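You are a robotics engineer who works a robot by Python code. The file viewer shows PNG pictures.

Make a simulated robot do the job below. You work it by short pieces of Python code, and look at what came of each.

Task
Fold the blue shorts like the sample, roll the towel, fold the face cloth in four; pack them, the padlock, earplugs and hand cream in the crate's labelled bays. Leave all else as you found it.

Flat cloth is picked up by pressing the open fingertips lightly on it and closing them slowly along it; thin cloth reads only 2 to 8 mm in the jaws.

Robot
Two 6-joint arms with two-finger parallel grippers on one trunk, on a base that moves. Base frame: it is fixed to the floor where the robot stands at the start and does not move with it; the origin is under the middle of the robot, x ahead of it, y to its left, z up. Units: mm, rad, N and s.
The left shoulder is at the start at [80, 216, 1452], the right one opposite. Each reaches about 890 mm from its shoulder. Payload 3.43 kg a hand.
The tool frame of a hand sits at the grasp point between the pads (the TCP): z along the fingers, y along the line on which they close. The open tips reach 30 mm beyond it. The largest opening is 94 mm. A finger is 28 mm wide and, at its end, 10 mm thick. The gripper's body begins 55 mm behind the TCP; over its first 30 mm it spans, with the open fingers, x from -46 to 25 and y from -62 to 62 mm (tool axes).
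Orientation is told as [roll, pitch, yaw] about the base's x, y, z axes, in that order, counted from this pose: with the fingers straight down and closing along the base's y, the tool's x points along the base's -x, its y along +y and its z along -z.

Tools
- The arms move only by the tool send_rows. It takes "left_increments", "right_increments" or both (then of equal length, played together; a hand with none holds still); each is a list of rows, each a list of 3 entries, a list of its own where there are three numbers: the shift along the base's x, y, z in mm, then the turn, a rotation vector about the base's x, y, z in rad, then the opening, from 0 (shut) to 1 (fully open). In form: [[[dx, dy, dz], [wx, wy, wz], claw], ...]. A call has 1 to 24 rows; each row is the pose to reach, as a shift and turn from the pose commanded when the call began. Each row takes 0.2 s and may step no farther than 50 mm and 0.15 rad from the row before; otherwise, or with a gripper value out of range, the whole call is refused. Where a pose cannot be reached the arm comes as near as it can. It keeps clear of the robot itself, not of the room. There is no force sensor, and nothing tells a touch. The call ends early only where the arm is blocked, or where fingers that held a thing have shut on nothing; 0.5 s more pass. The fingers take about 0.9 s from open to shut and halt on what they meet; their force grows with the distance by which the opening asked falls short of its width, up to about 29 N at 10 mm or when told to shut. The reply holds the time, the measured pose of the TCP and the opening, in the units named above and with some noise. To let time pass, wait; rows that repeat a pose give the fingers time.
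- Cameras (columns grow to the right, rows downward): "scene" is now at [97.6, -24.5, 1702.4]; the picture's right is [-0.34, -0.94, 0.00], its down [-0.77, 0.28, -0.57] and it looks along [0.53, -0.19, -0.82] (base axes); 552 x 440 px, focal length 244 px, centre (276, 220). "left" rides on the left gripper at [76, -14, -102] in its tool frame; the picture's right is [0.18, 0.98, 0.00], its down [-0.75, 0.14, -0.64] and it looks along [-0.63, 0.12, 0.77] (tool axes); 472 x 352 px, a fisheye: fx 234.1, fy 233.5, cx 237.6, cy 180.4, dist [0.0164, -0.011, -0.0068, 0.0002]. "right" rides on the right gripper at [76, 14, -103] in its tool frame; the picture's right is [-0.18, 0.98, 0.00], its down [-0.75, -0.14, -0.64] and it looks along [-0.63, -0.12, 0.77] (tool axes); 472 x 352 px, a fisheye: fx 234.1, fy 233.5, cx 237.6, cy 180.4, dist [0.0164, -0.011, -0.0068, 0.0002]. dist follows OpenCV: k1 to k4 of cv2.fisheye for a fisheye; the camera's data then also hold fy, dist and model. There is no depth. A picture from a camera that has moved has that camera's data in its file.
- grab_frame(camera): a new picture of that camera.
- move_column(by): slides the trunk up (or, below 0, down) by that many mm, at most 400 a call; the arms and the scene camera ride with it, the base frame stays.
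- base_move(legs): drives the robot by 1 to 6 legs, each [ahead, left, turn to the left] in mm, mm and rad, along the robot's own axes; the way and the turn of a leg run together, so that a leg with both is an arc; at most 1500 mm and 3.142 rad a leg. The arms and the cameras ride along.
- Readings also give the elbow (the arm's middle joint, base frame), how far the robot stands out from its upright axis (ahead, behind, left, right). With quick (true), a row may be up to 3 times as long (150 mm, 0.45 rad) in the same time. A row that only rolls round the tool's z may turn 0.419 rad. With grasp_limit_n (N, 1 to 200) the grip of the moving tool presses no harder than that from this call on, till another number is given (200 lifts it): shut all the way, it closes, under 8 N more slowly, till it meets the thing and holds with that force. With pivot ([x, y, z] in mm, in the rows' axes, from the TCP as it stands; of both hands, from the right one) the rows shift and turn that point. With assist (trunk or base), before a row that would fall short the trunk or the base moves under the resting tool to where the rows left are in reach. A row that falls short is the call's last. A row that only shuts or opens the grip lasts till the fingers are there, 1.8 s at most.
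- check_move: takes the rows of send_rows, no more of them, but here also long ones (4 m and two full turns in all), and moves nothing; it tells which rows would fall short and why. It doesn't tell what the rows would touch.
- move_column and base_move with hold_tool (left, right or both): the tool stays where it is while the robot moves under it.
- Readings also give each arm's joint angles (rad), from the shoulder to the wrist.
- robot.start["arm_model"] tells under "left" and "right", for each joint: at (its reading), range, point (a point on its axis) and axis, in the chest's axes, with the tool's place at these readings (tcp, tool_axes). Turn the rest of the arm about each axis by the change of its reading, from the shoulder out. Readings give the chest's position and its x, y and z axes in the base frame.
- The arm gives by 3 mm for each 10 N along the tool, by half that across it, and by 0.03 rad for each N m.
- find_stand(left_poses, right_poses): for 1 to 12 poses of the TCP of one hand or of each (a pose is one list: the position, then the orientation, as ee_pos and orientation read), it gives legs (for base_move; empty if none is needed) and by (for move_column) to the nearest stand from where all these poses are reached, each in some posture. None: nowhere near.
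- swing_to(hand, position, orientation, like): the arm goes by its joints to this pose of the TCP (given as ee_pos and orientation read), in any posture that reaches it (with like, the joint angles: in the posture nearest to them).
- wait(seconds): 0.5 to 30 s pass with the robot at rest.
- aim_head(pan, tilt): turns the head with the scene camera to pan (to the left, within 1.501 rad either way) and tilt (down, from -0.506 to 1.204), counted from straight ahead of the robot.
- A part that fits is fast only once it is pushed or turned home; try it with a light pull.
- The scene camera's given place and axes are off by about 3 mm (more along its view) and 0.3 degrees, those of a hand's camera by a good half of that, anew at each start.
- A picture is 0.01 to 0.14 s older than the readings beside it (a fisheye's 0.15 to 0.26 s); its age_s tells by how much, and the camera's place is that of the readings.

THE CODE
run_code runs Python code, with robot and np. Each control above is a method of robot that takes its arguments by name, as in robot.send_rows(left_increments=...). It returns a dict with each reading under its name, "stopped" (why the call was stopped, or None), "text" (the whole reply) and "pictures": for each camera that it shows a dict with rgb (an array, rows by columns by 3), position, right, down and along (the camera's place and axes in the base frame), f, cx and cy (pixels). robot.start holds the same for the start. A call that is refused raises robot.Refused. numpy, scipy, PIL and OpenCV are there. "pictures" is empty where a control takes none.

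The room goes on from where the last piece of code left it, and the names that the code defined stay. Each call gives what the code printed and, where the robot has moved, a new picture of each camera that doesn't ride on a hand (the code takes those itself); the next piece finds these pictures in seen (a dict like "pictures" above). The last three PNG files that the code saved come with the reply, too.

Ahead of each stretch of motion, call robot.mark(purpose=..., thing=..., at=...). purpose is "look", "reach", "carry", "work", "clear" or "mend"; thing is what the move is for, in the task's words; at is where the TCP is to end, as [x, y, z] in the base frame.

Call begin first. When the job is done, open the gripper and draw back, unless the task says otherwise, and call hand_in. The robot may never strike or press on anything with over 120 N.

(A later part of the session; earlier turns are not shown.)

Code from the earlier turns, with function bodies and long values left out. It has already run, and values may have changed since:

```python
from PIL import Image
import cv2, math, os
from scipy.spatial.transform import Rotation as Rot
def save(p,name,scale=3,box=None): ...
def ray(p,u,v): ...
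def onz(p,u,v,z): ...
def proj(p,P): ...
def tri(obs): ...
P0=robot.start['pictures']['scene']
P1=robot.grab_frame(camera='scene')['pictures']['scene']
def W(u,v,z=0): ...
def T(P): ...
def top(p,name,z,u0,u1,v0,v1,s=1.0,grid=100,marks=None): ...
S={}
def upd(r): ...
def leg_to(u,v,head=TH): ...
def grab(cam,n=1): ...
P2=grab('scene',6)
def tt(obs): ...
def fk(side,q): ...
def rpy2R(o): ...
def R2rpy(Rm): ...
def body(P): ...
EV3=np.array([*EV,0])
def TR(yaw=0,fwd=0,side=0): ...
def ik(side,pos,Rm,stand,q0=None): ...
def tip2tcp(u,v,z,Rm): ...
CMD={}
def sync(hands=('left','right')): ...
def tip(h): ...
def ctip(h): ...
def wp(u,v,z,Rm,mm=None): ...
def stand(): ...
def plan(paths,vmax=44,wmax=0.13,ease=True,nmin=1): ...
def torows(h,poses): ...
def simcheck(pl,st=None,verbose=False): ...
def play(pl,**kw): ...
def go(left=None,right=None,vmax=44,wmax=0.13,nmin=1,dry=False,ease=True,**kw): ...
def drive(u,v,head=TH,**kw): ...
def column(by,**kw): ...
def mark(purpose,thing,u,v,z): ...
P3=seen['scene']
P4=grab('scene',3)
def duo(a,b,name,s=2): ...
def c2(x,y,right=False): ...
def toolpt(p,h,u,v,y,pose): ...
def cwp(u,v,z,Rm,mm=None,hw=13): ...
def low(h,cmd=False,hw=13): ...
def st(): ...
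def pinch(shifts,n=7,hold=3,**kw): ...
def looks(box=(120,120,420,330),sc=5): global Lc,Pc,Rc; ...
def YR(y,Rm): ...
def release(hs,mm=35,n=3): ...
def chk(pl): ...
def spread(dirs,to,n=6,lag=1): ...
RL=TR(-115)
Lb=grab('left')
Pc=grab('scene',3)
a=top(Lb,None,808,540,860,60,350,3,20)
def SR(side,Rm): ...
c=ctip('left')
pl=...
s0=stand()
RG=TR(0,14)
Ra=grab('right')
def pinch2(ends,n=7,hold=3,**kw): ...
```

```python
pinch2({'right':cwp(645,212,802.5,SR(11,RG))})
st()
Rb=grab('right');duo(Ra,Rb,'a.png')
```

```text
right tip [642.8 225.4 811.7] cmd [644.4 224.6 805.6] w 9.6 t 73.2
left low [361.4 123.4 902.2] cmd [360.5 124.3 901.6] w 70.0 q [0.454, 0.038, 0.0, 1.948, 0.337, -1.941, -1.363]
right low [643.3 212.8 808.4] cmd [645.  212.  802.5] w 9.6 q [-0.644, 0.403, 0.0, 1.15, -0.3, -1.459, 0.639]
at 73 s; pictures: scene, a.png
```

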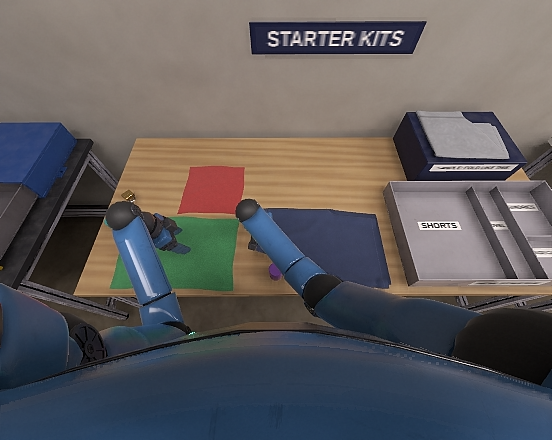

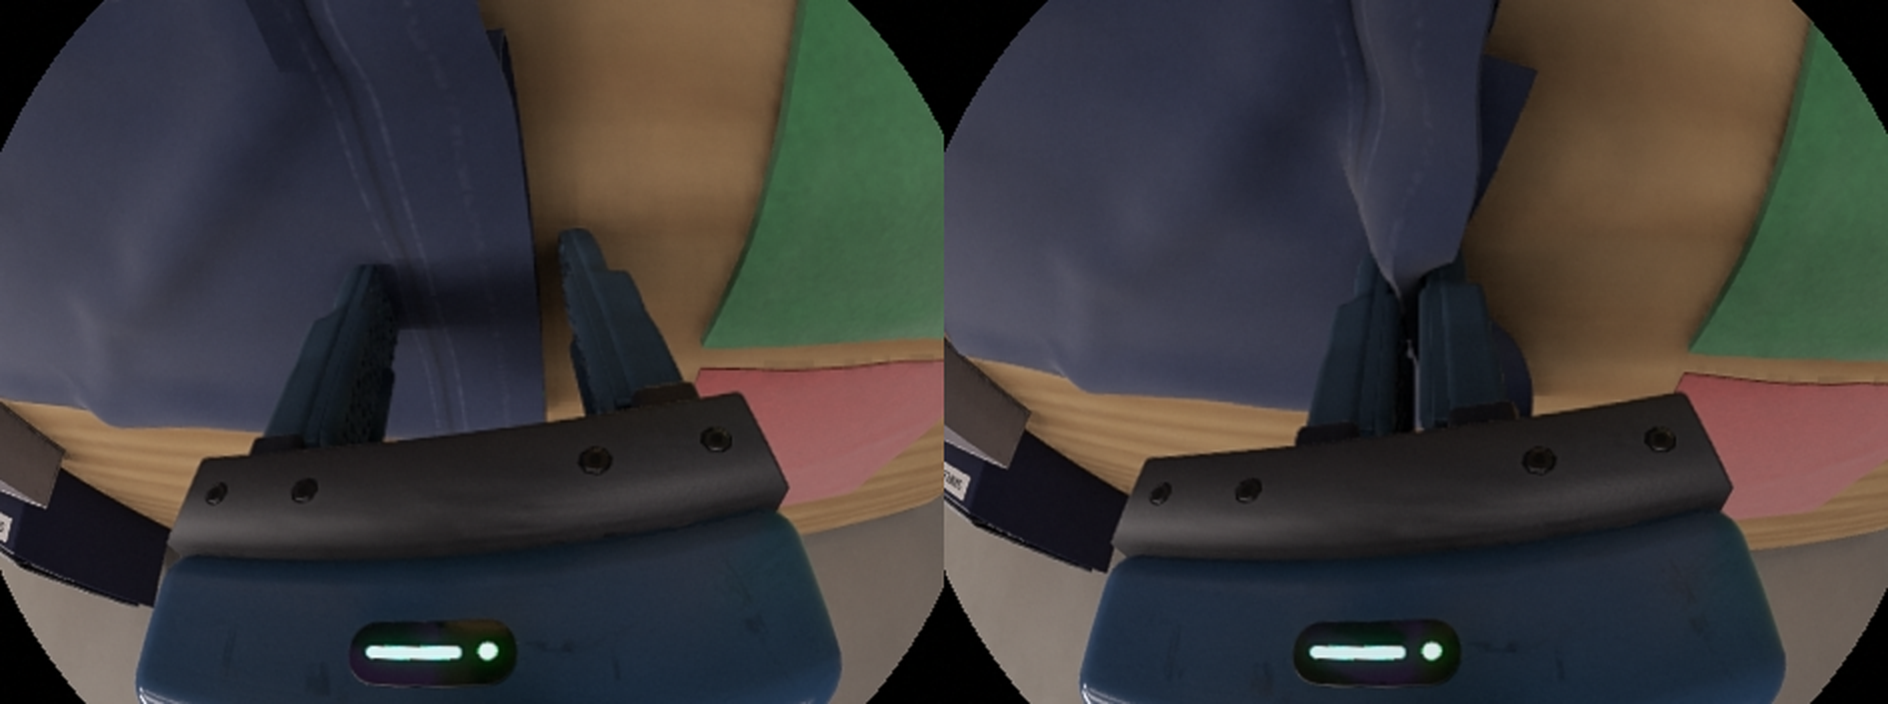

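```python
mark('work','blue shorts: fold the waist over the hems',1030,225,860)
go(right=[cwp(655,212,825,SR(10,RG)),cwp(705,212,875,SR(5,RG))],vmax=25)
looks()
```

```text
right tip [705.6 225.3 878.5] cmd [704.7 224.6 878.1] w 7.6 t 75.1
at 75 s; pictures: scene, a.png, b.png
```

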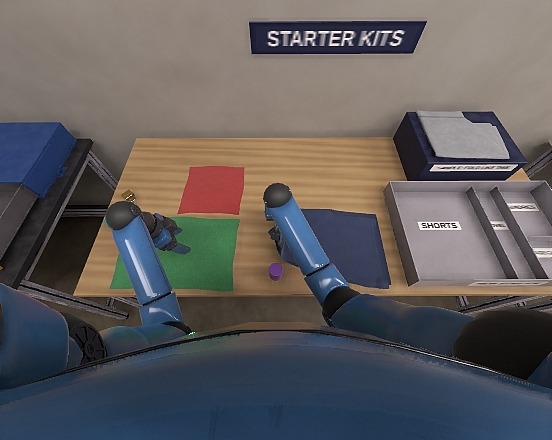

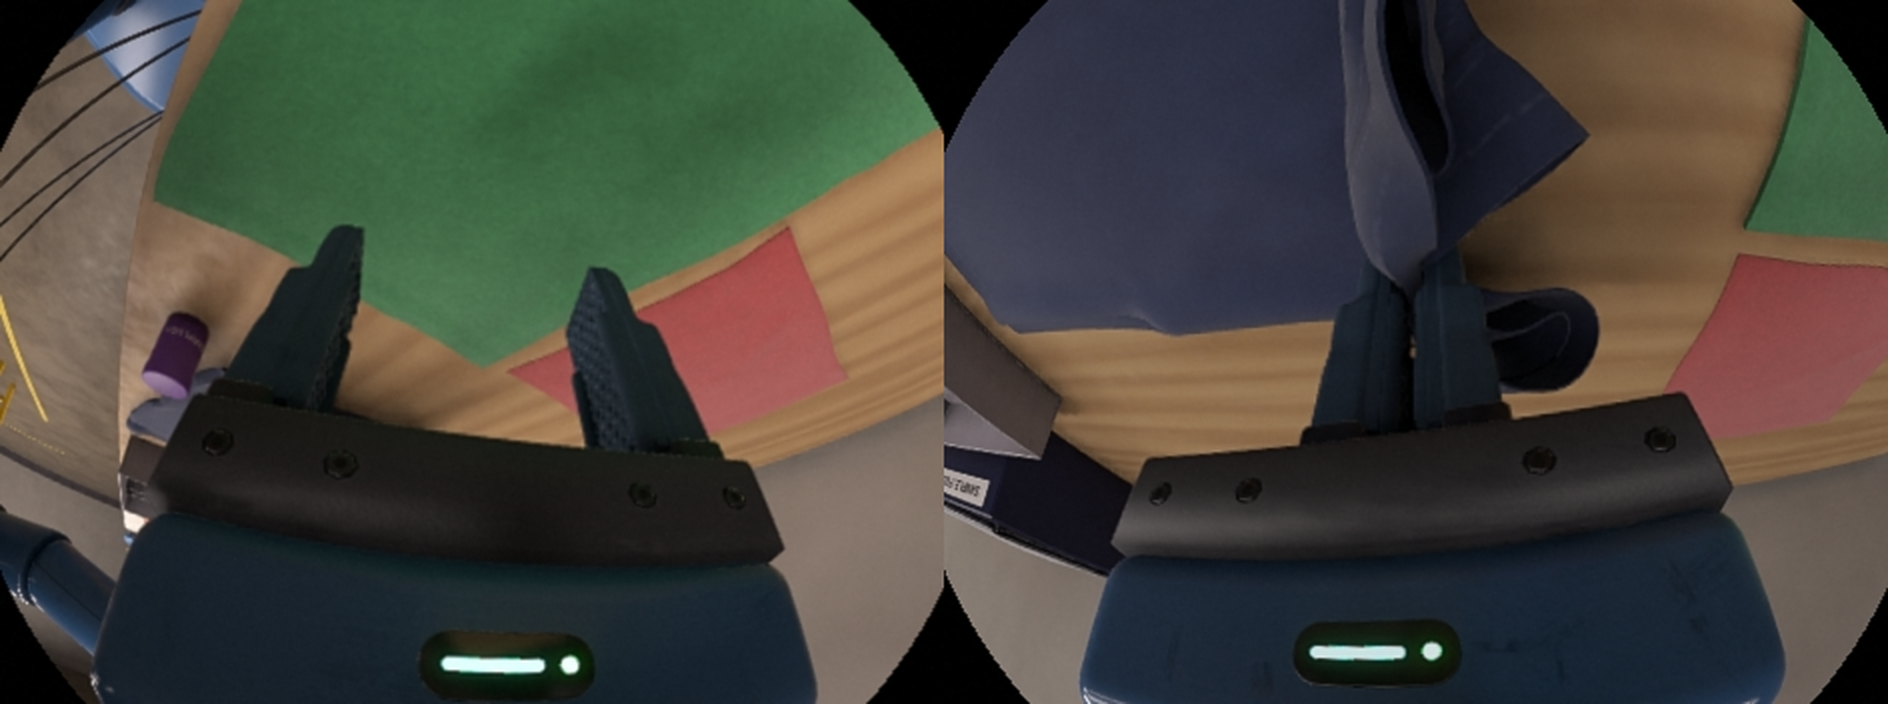

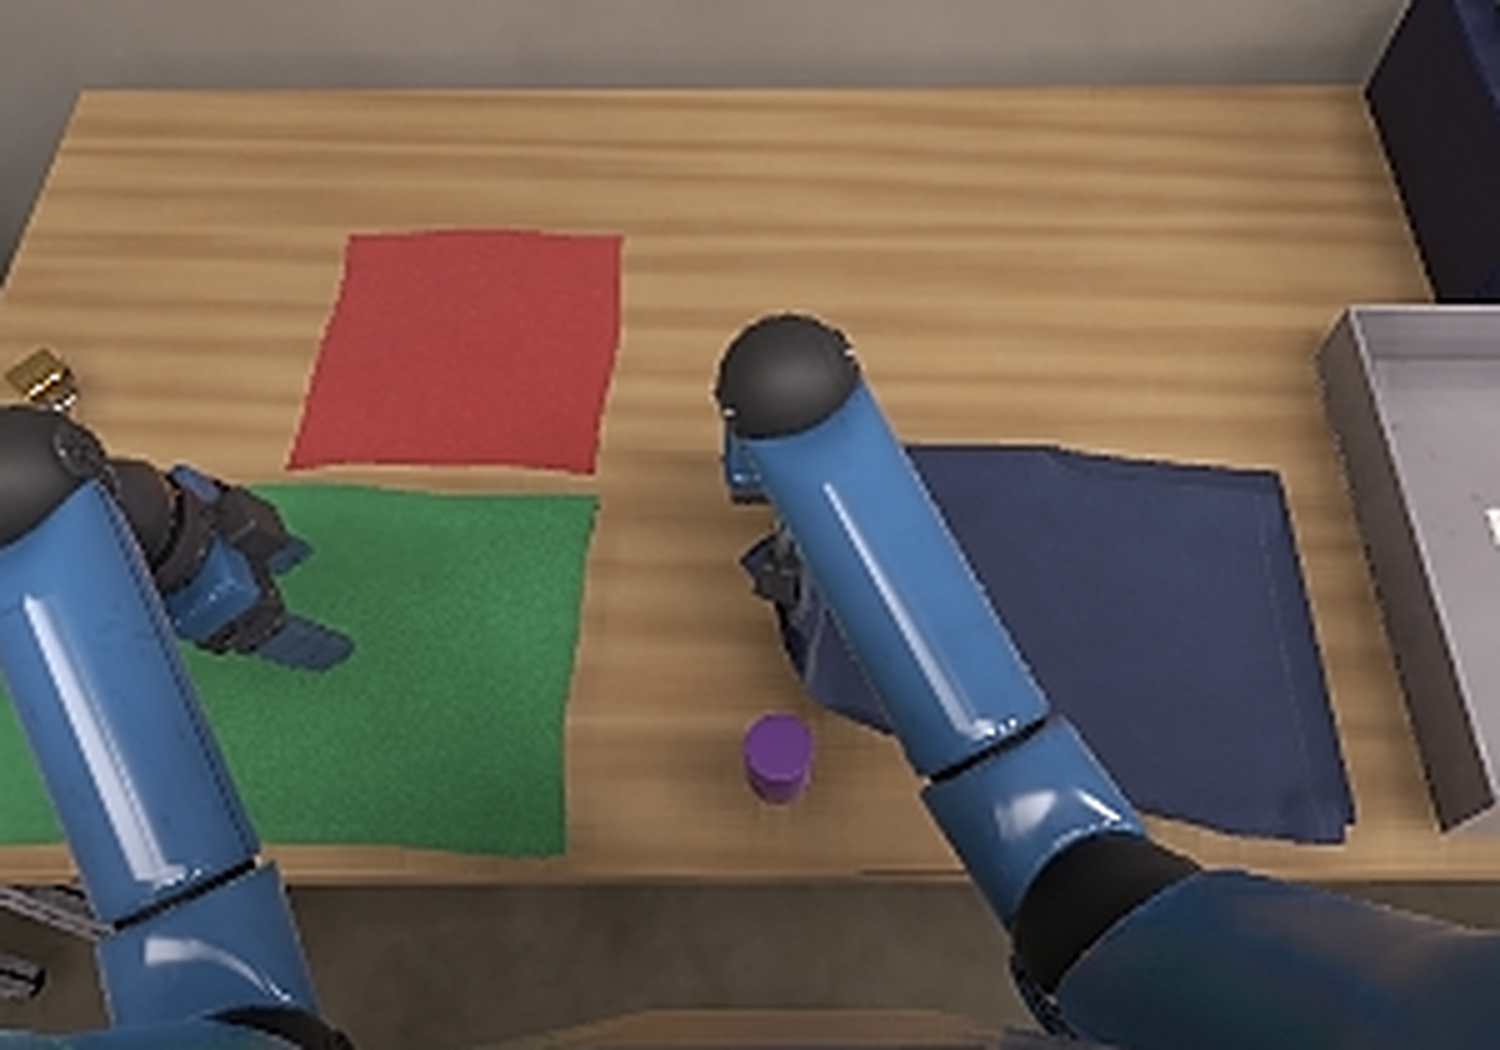

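```python
print(tt([(Rc,*c2(1588,135,1)),(Pc,120+741/5,120+560/5)]))
def enh(p,name,scale,box,gain=2.0):
    im=Image.fromarray(np.clip(255*(p['rgb']/255.)**(1/gain),0,255).astype(np.uint8)).crop(box)
    im.resize((int(im.width*scale),int(im.height*scale)),Image.LANCZOS).save(name)
enh(grab('right',4),'a.png',5,(150,0,380,220),1.6); enh(grab('left',4),'b.png',7,(40,140,250,240),1.6)
```

```text
(array([653.8, 175.5, 882.1]), array([1.1, 1.1]))
at 75 s; pictures: a.png, b.png
```

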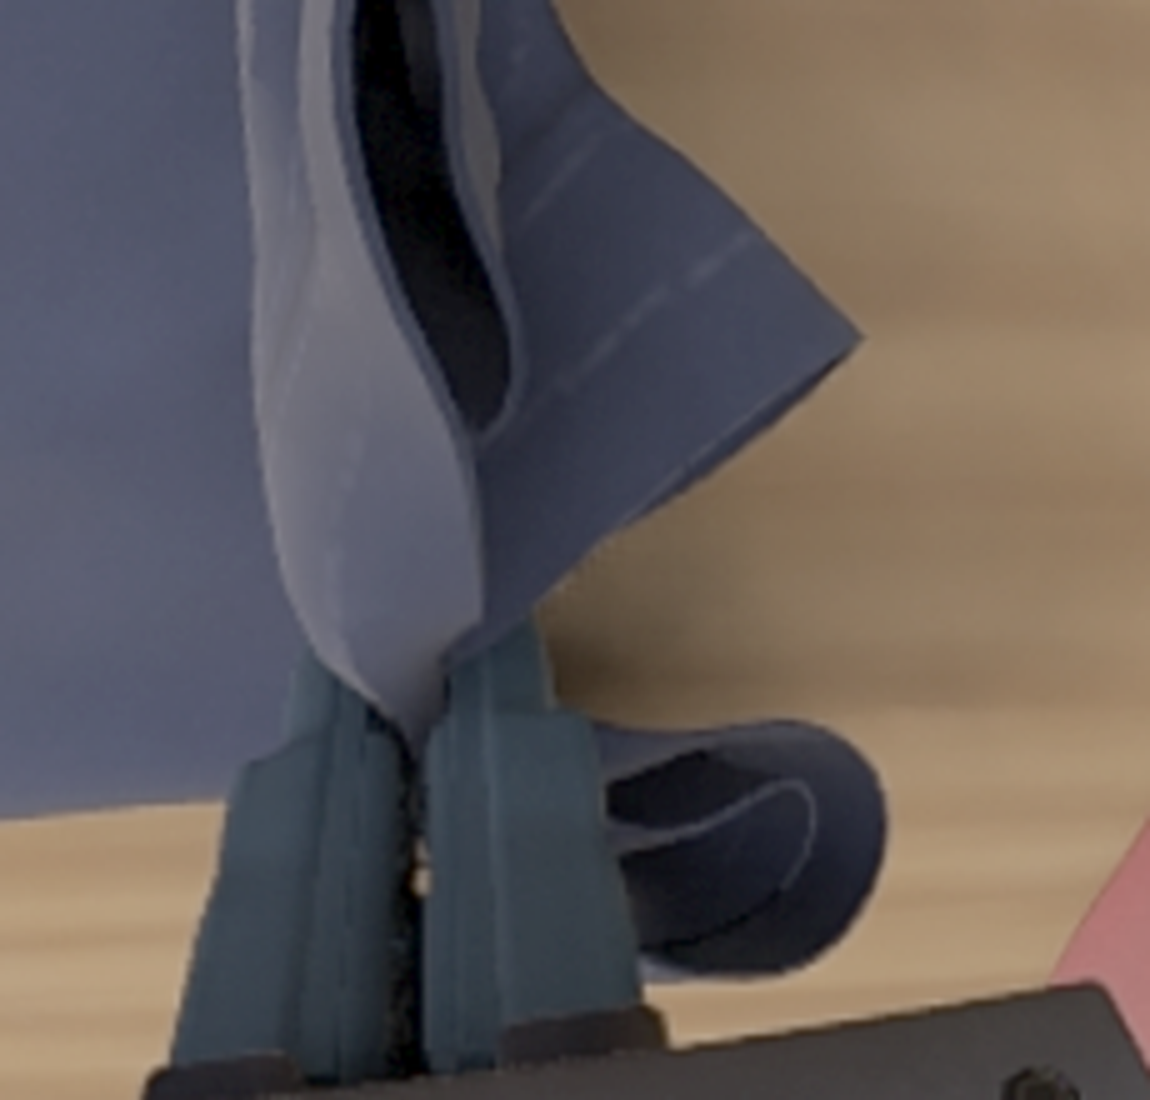

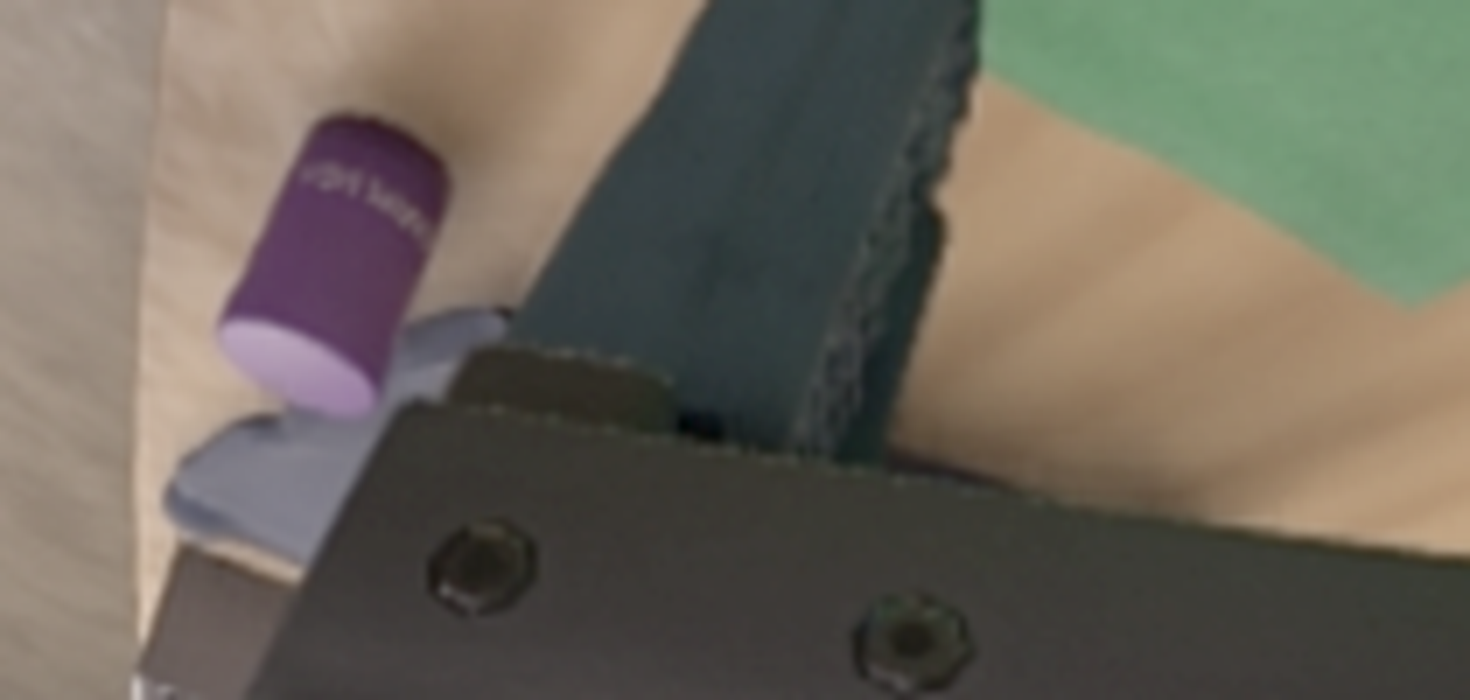

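```python
pl=go(right=[cwp(775,212,945,SR(0,RG)),cwp(848,212,993,SR(-7,RG)),cwp(925,212,940,SR(-17,RG)),cwp(1005,212,862,SR(-26,RG))],vmax=32,dry=True)
if chk(pl):
    play(pl); looks(box=(200,140,440,310),sc=6); top(Pc,'c.png',812,600,1260,-50,420,2.2,50)
```

```text
right rows 14 ik err [0, 0, 0, 0, 0, 0, 0, 0, 0, 0, 0, 0, 0, 0] min elbow z 1049 max dq 0.11 end q [ 0.48  0.26  0.    1.47  0.52 -1.7  -0.36]
every row is in reach
right tip [1006.5  225.3  865. ] cmd [1006.4  224.6  864.8] w 7.3 t 78.8
at 79 s; pictures: scene, a.png, b.png, c.png
```

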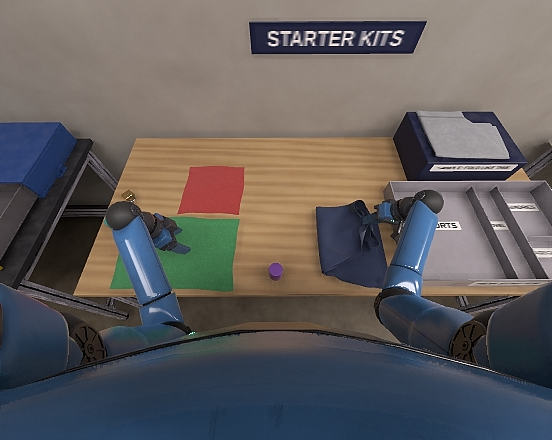

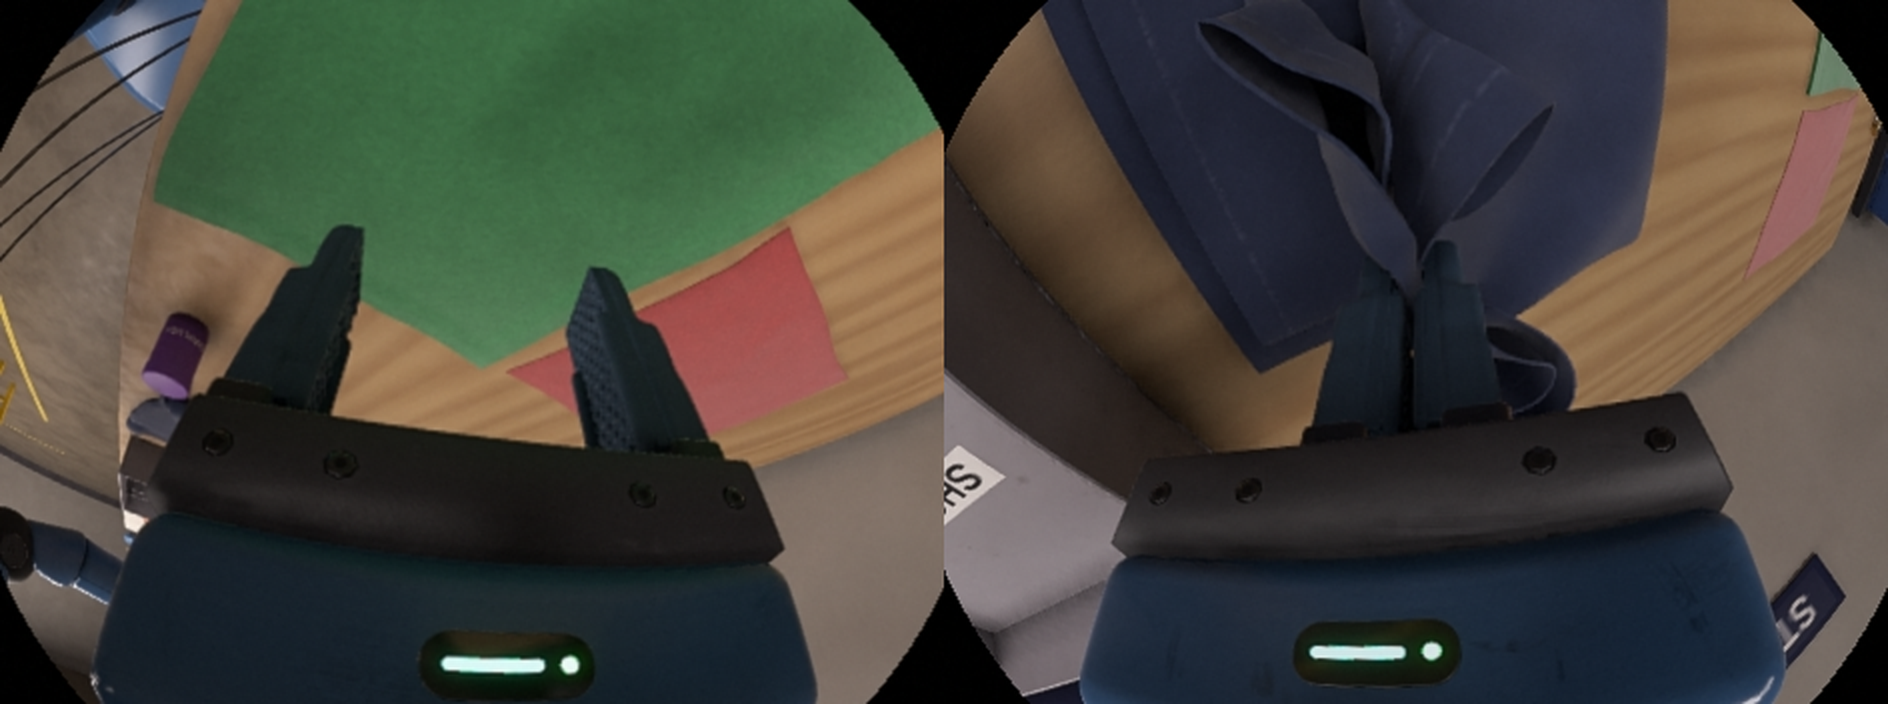

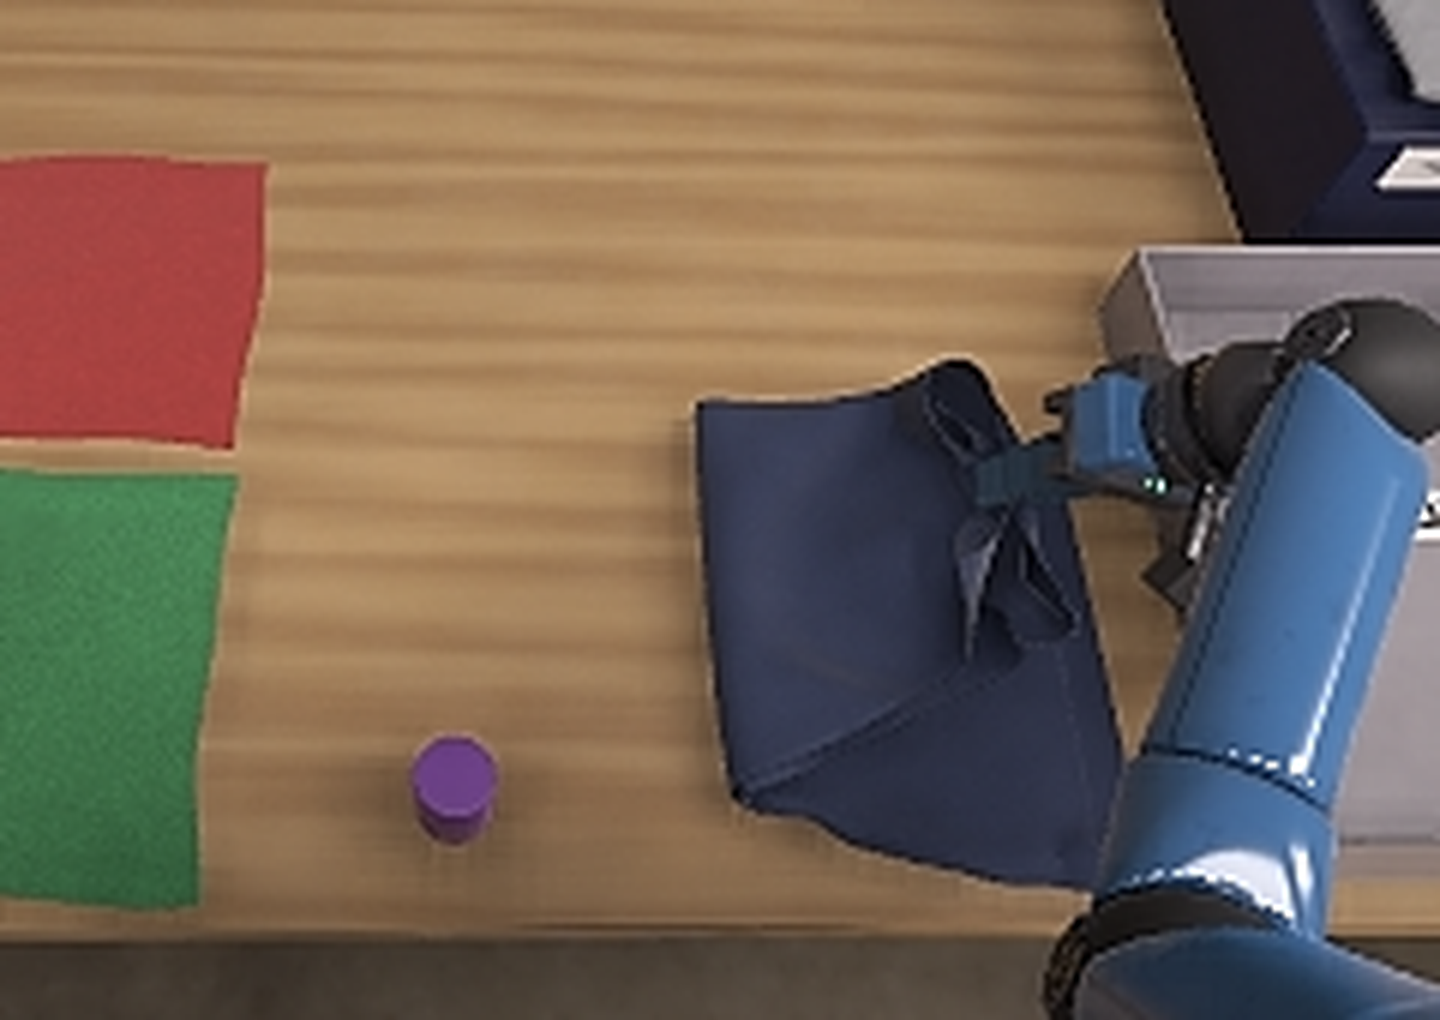

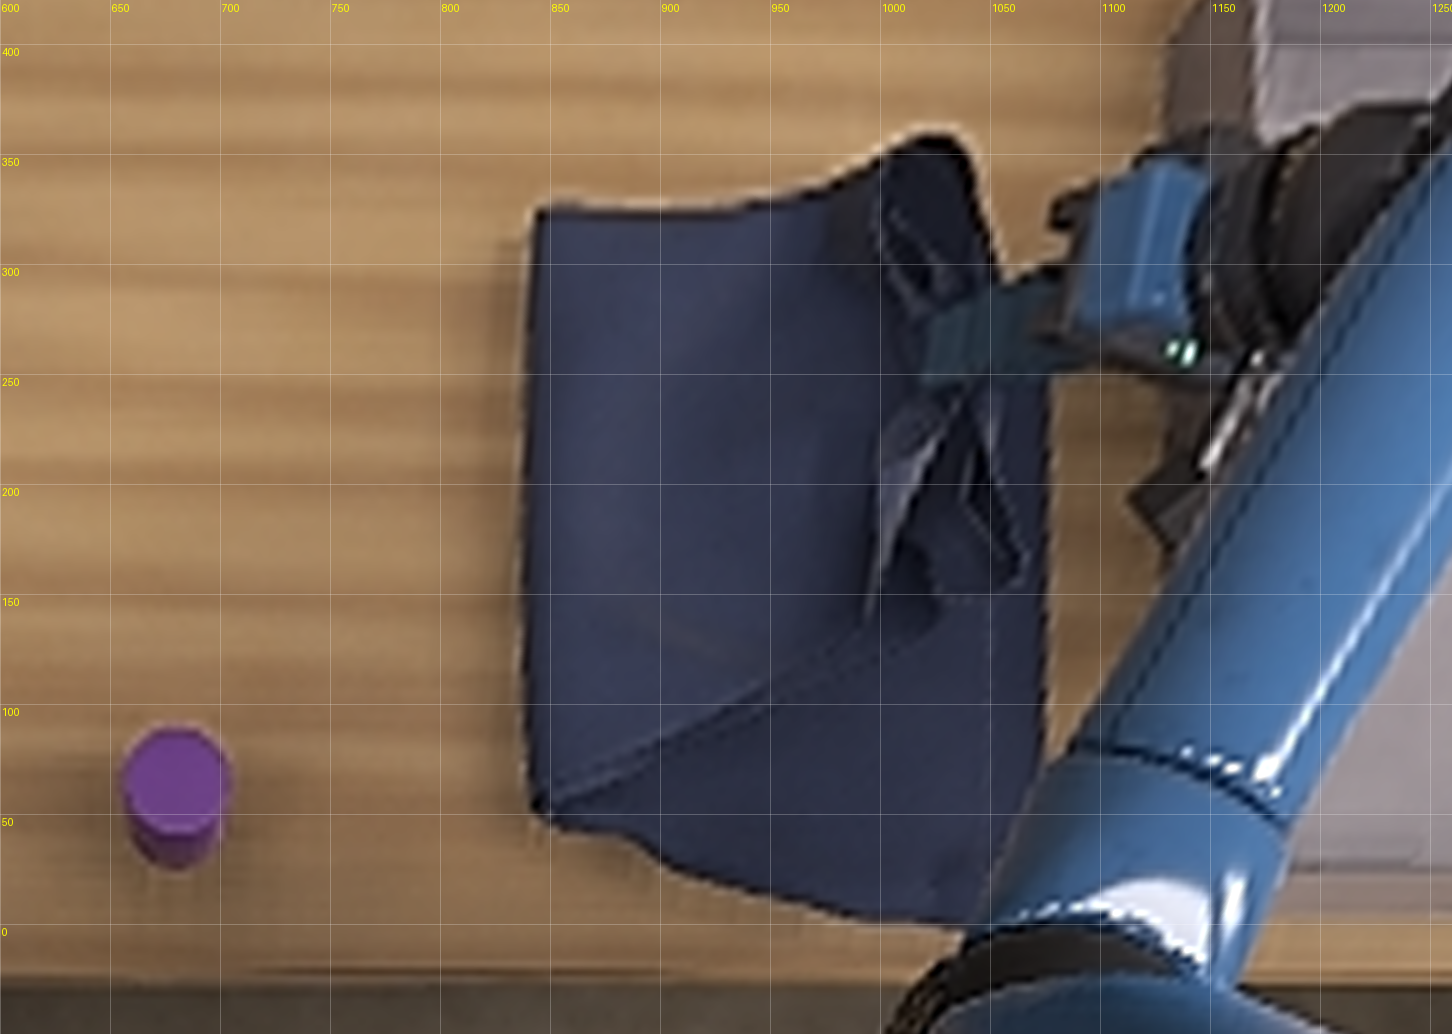

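```python
RE=SR(-28,RG)
go(right=[cwp(1035,212,842,SR(-27,RG)),cwp(1060,211,826,RE)],vmax=18)
Ra=grab('right')
mark('clear','blue shorts',1090,200,930)
release(['right'],28,2)
go(right=[cwp(1072,210,845,RE,30),cwp(1075,195,910,SR(-12,RG),40)],vmax=25)
looks(box=(200,140,440,310),sc=6); top(Pc,'c.png',812,600,1260,-50,420,2.2,50)
duo(Ra,Rc,'a.png')
```

```text
right tip [1061.8  223.6  828.8] cmd [1061.5  223.6  828.8] w 7.3 t 80.3
right tip [1061.8  223.8  828.9] cmd [1061.5  223.6  828.8] w 28.4 t 81.7
right tip [1076.2  207.8  913.7] cmd [1075.7  207.6  913.1] w 38.3 t 83.2
at 83 s; pictures: scene, b.png, c.png, a.png
```

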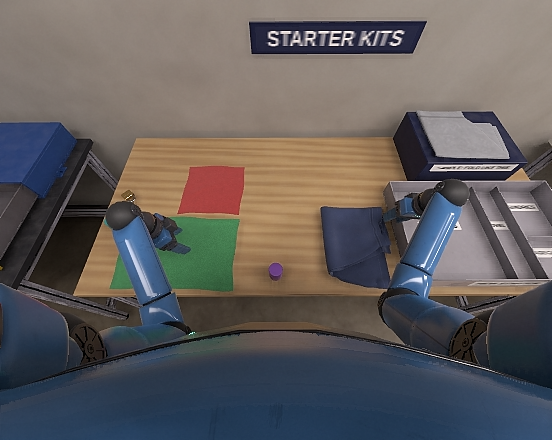

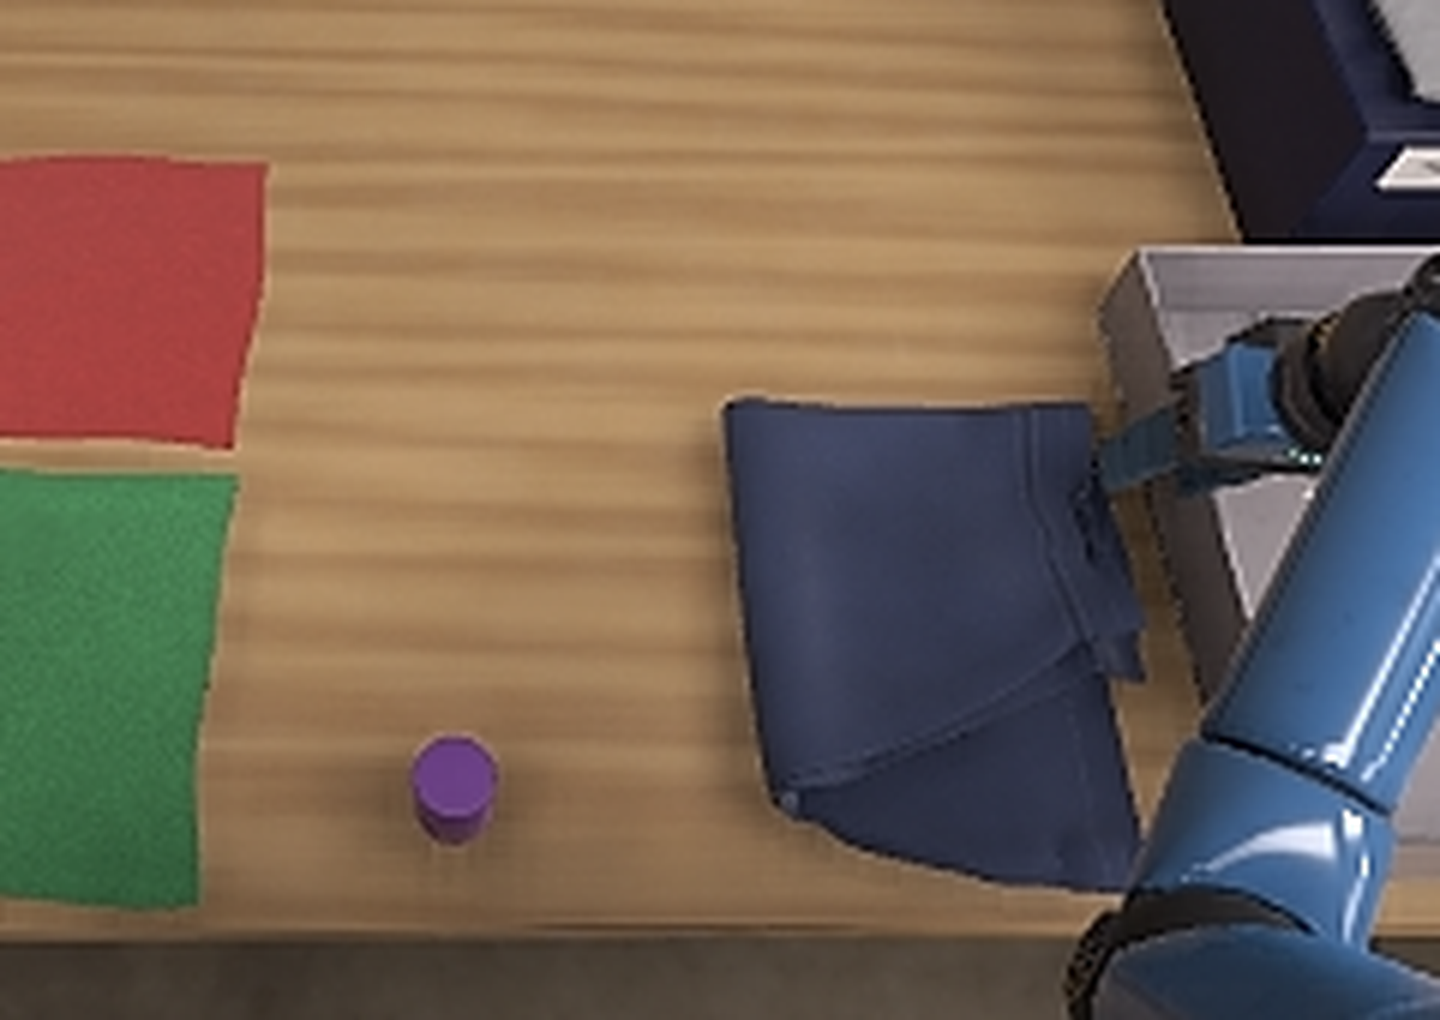

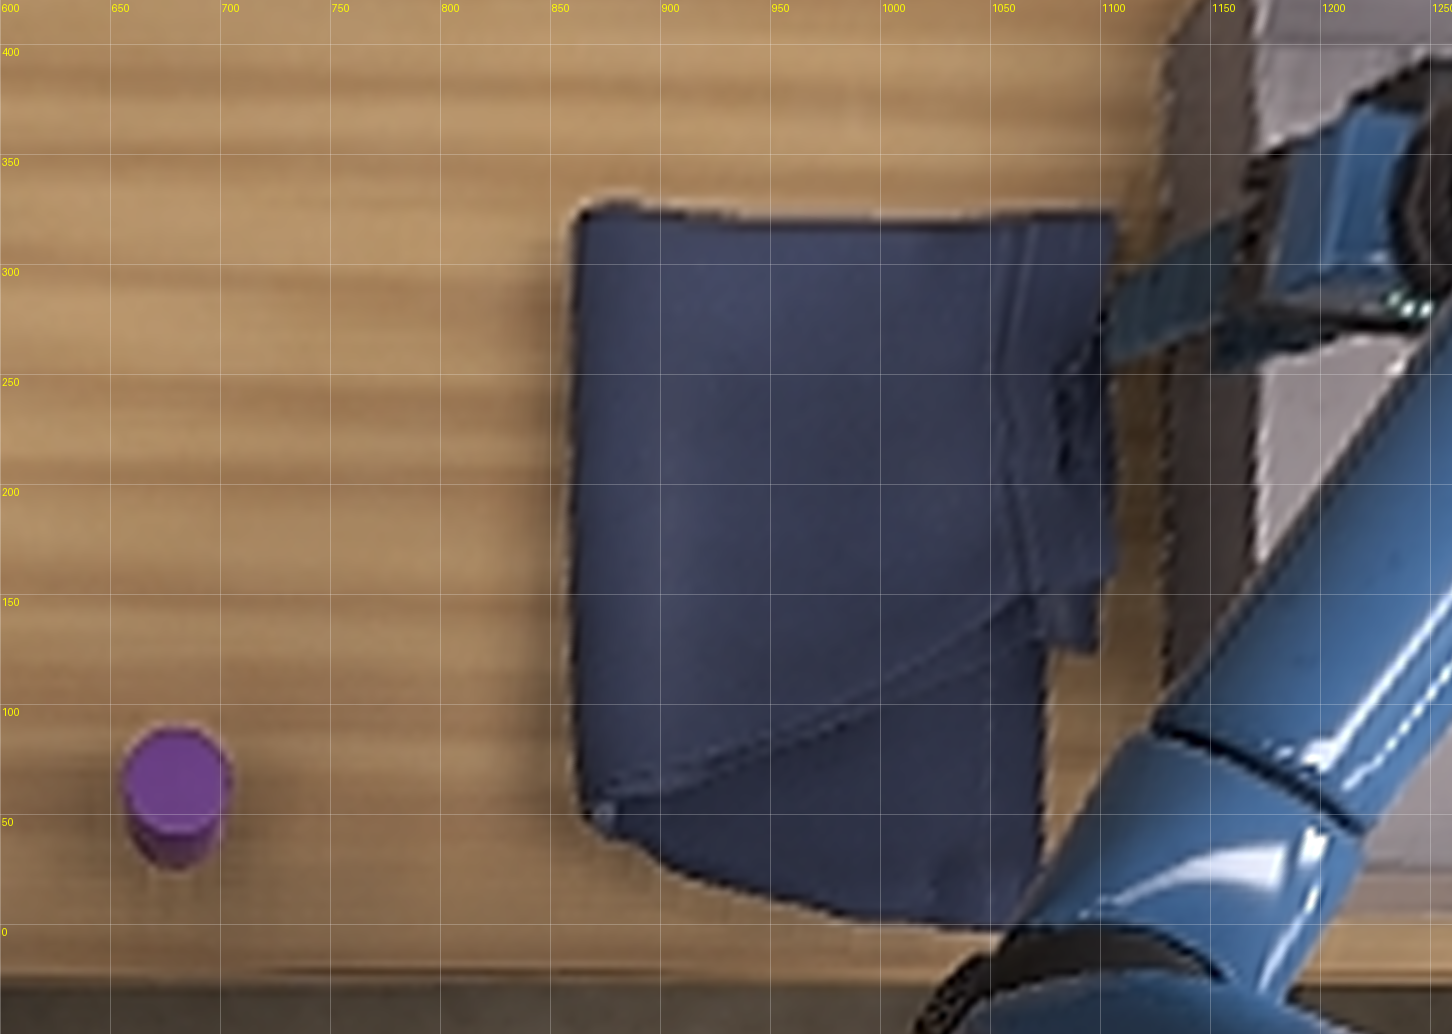

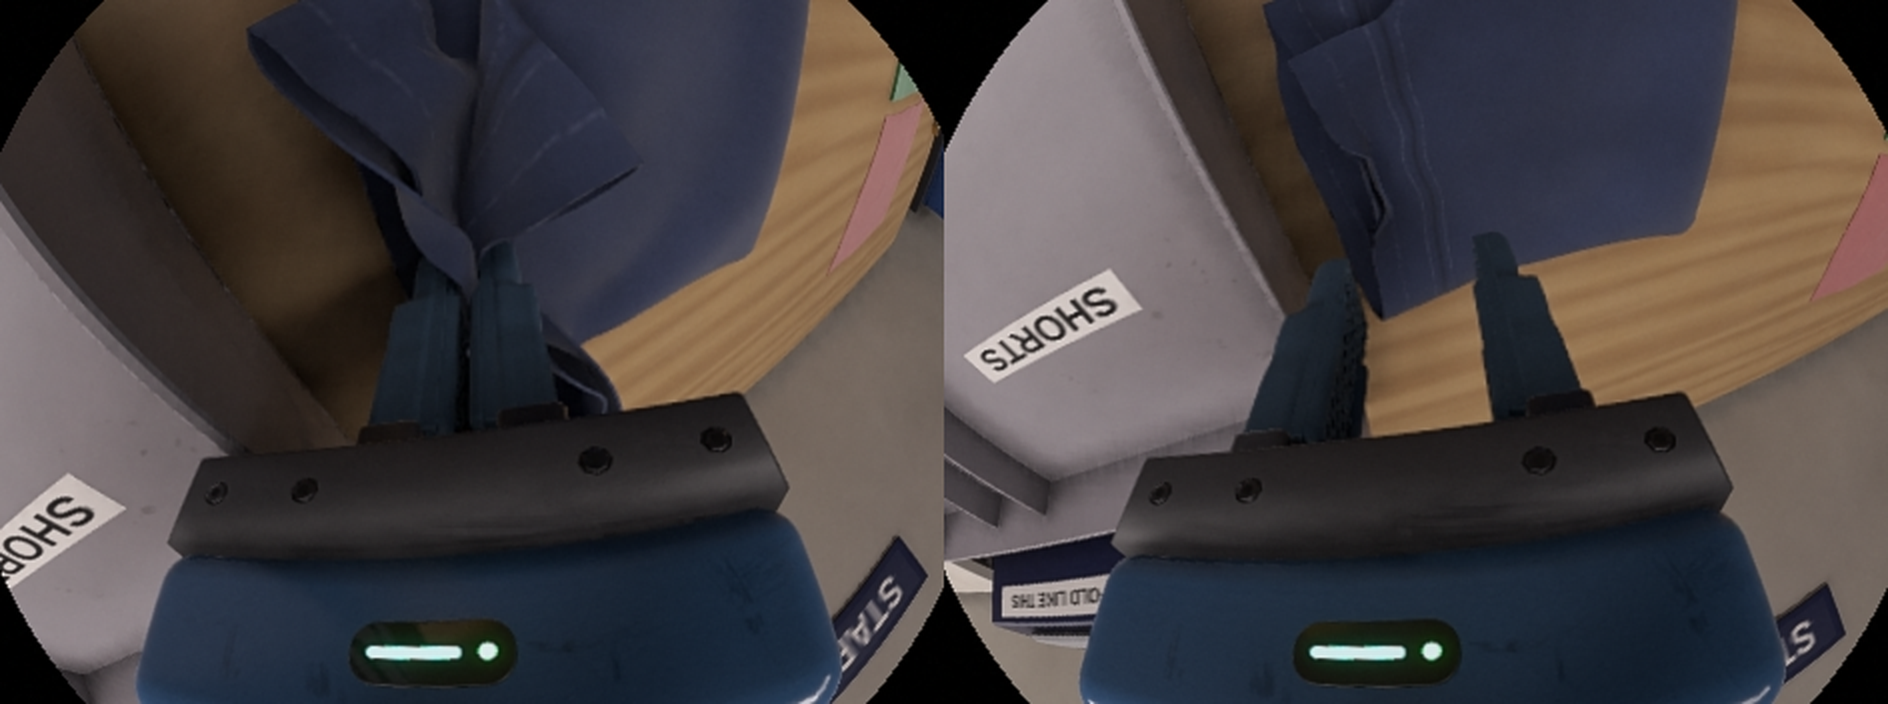

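```python
import time
top(P2,'a.png',803,1100,1800,-40,460,2,50);
top(P3,'b.png',803,-40,640,-50,600,1.9,50);
print('teal top',tt([(P0,875/3,643/3),(P1,577/3,915/3),(P4,200/3,760/3),(P3,19,347)]))
for n,pts in dict(div1=[(948,680),(1026,912)],div2=[(1010,672),(1103,901)],div3=[(1066,795),(1168,781)],rim=[(720,689),(1118,643),(1240,858)]).items():
    print(n,[[T(onz(P2,a/3,b/3,z)).round()[:2].tolist() for a,b in pts] for z in (850,872)])
print('div1 back',tt([(P2,948/3,680/3),(P4,1297/3,652/3)]),'div2 back',tt([(P2,1010/3,672/3),(P4,1371/3,650/3)]),'div3 right',tt([(P2,1168/3,781/3),(P4,1580/3,808/3)]))
```

```text
teal top (array([ 62.9, 248.3, 842.2]), array([5.2, 1.6, 4.2, 2.4]))
div1 [[[1480.0, 388.0], [1480.0, 21.0]], [[1472.0, 370.0], [1472.0, 13.0]]]
div2 [[[1579.0, 389.0], [1577.0, 20.0]], [[1569.0, 372.0], [1567.0, 12.0]]]
div3 [[[1586.0, 168.0], [1731.0, 168.0]], [[1575.0, 156.0], [1718.0, 156.0]]]
rim [[[1134.0, 422.0], [1768.0, 422.0], [1770.0, 48.0]], [[1135.0, 404.0], [1754.0, 404.0], [1755.0, 39.0]]]
div1 back (array([1483.8,  397.1,  839.8]), array([1., 1.])) div2 back (array([1584. ,  398.9,  840.5]), array([1.8, 1.8])) div3 right (array([1727.2,  166.6,  862.7]), array([5.2, 5.2]))
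at 83 s; pictures: a.png, b.png
```

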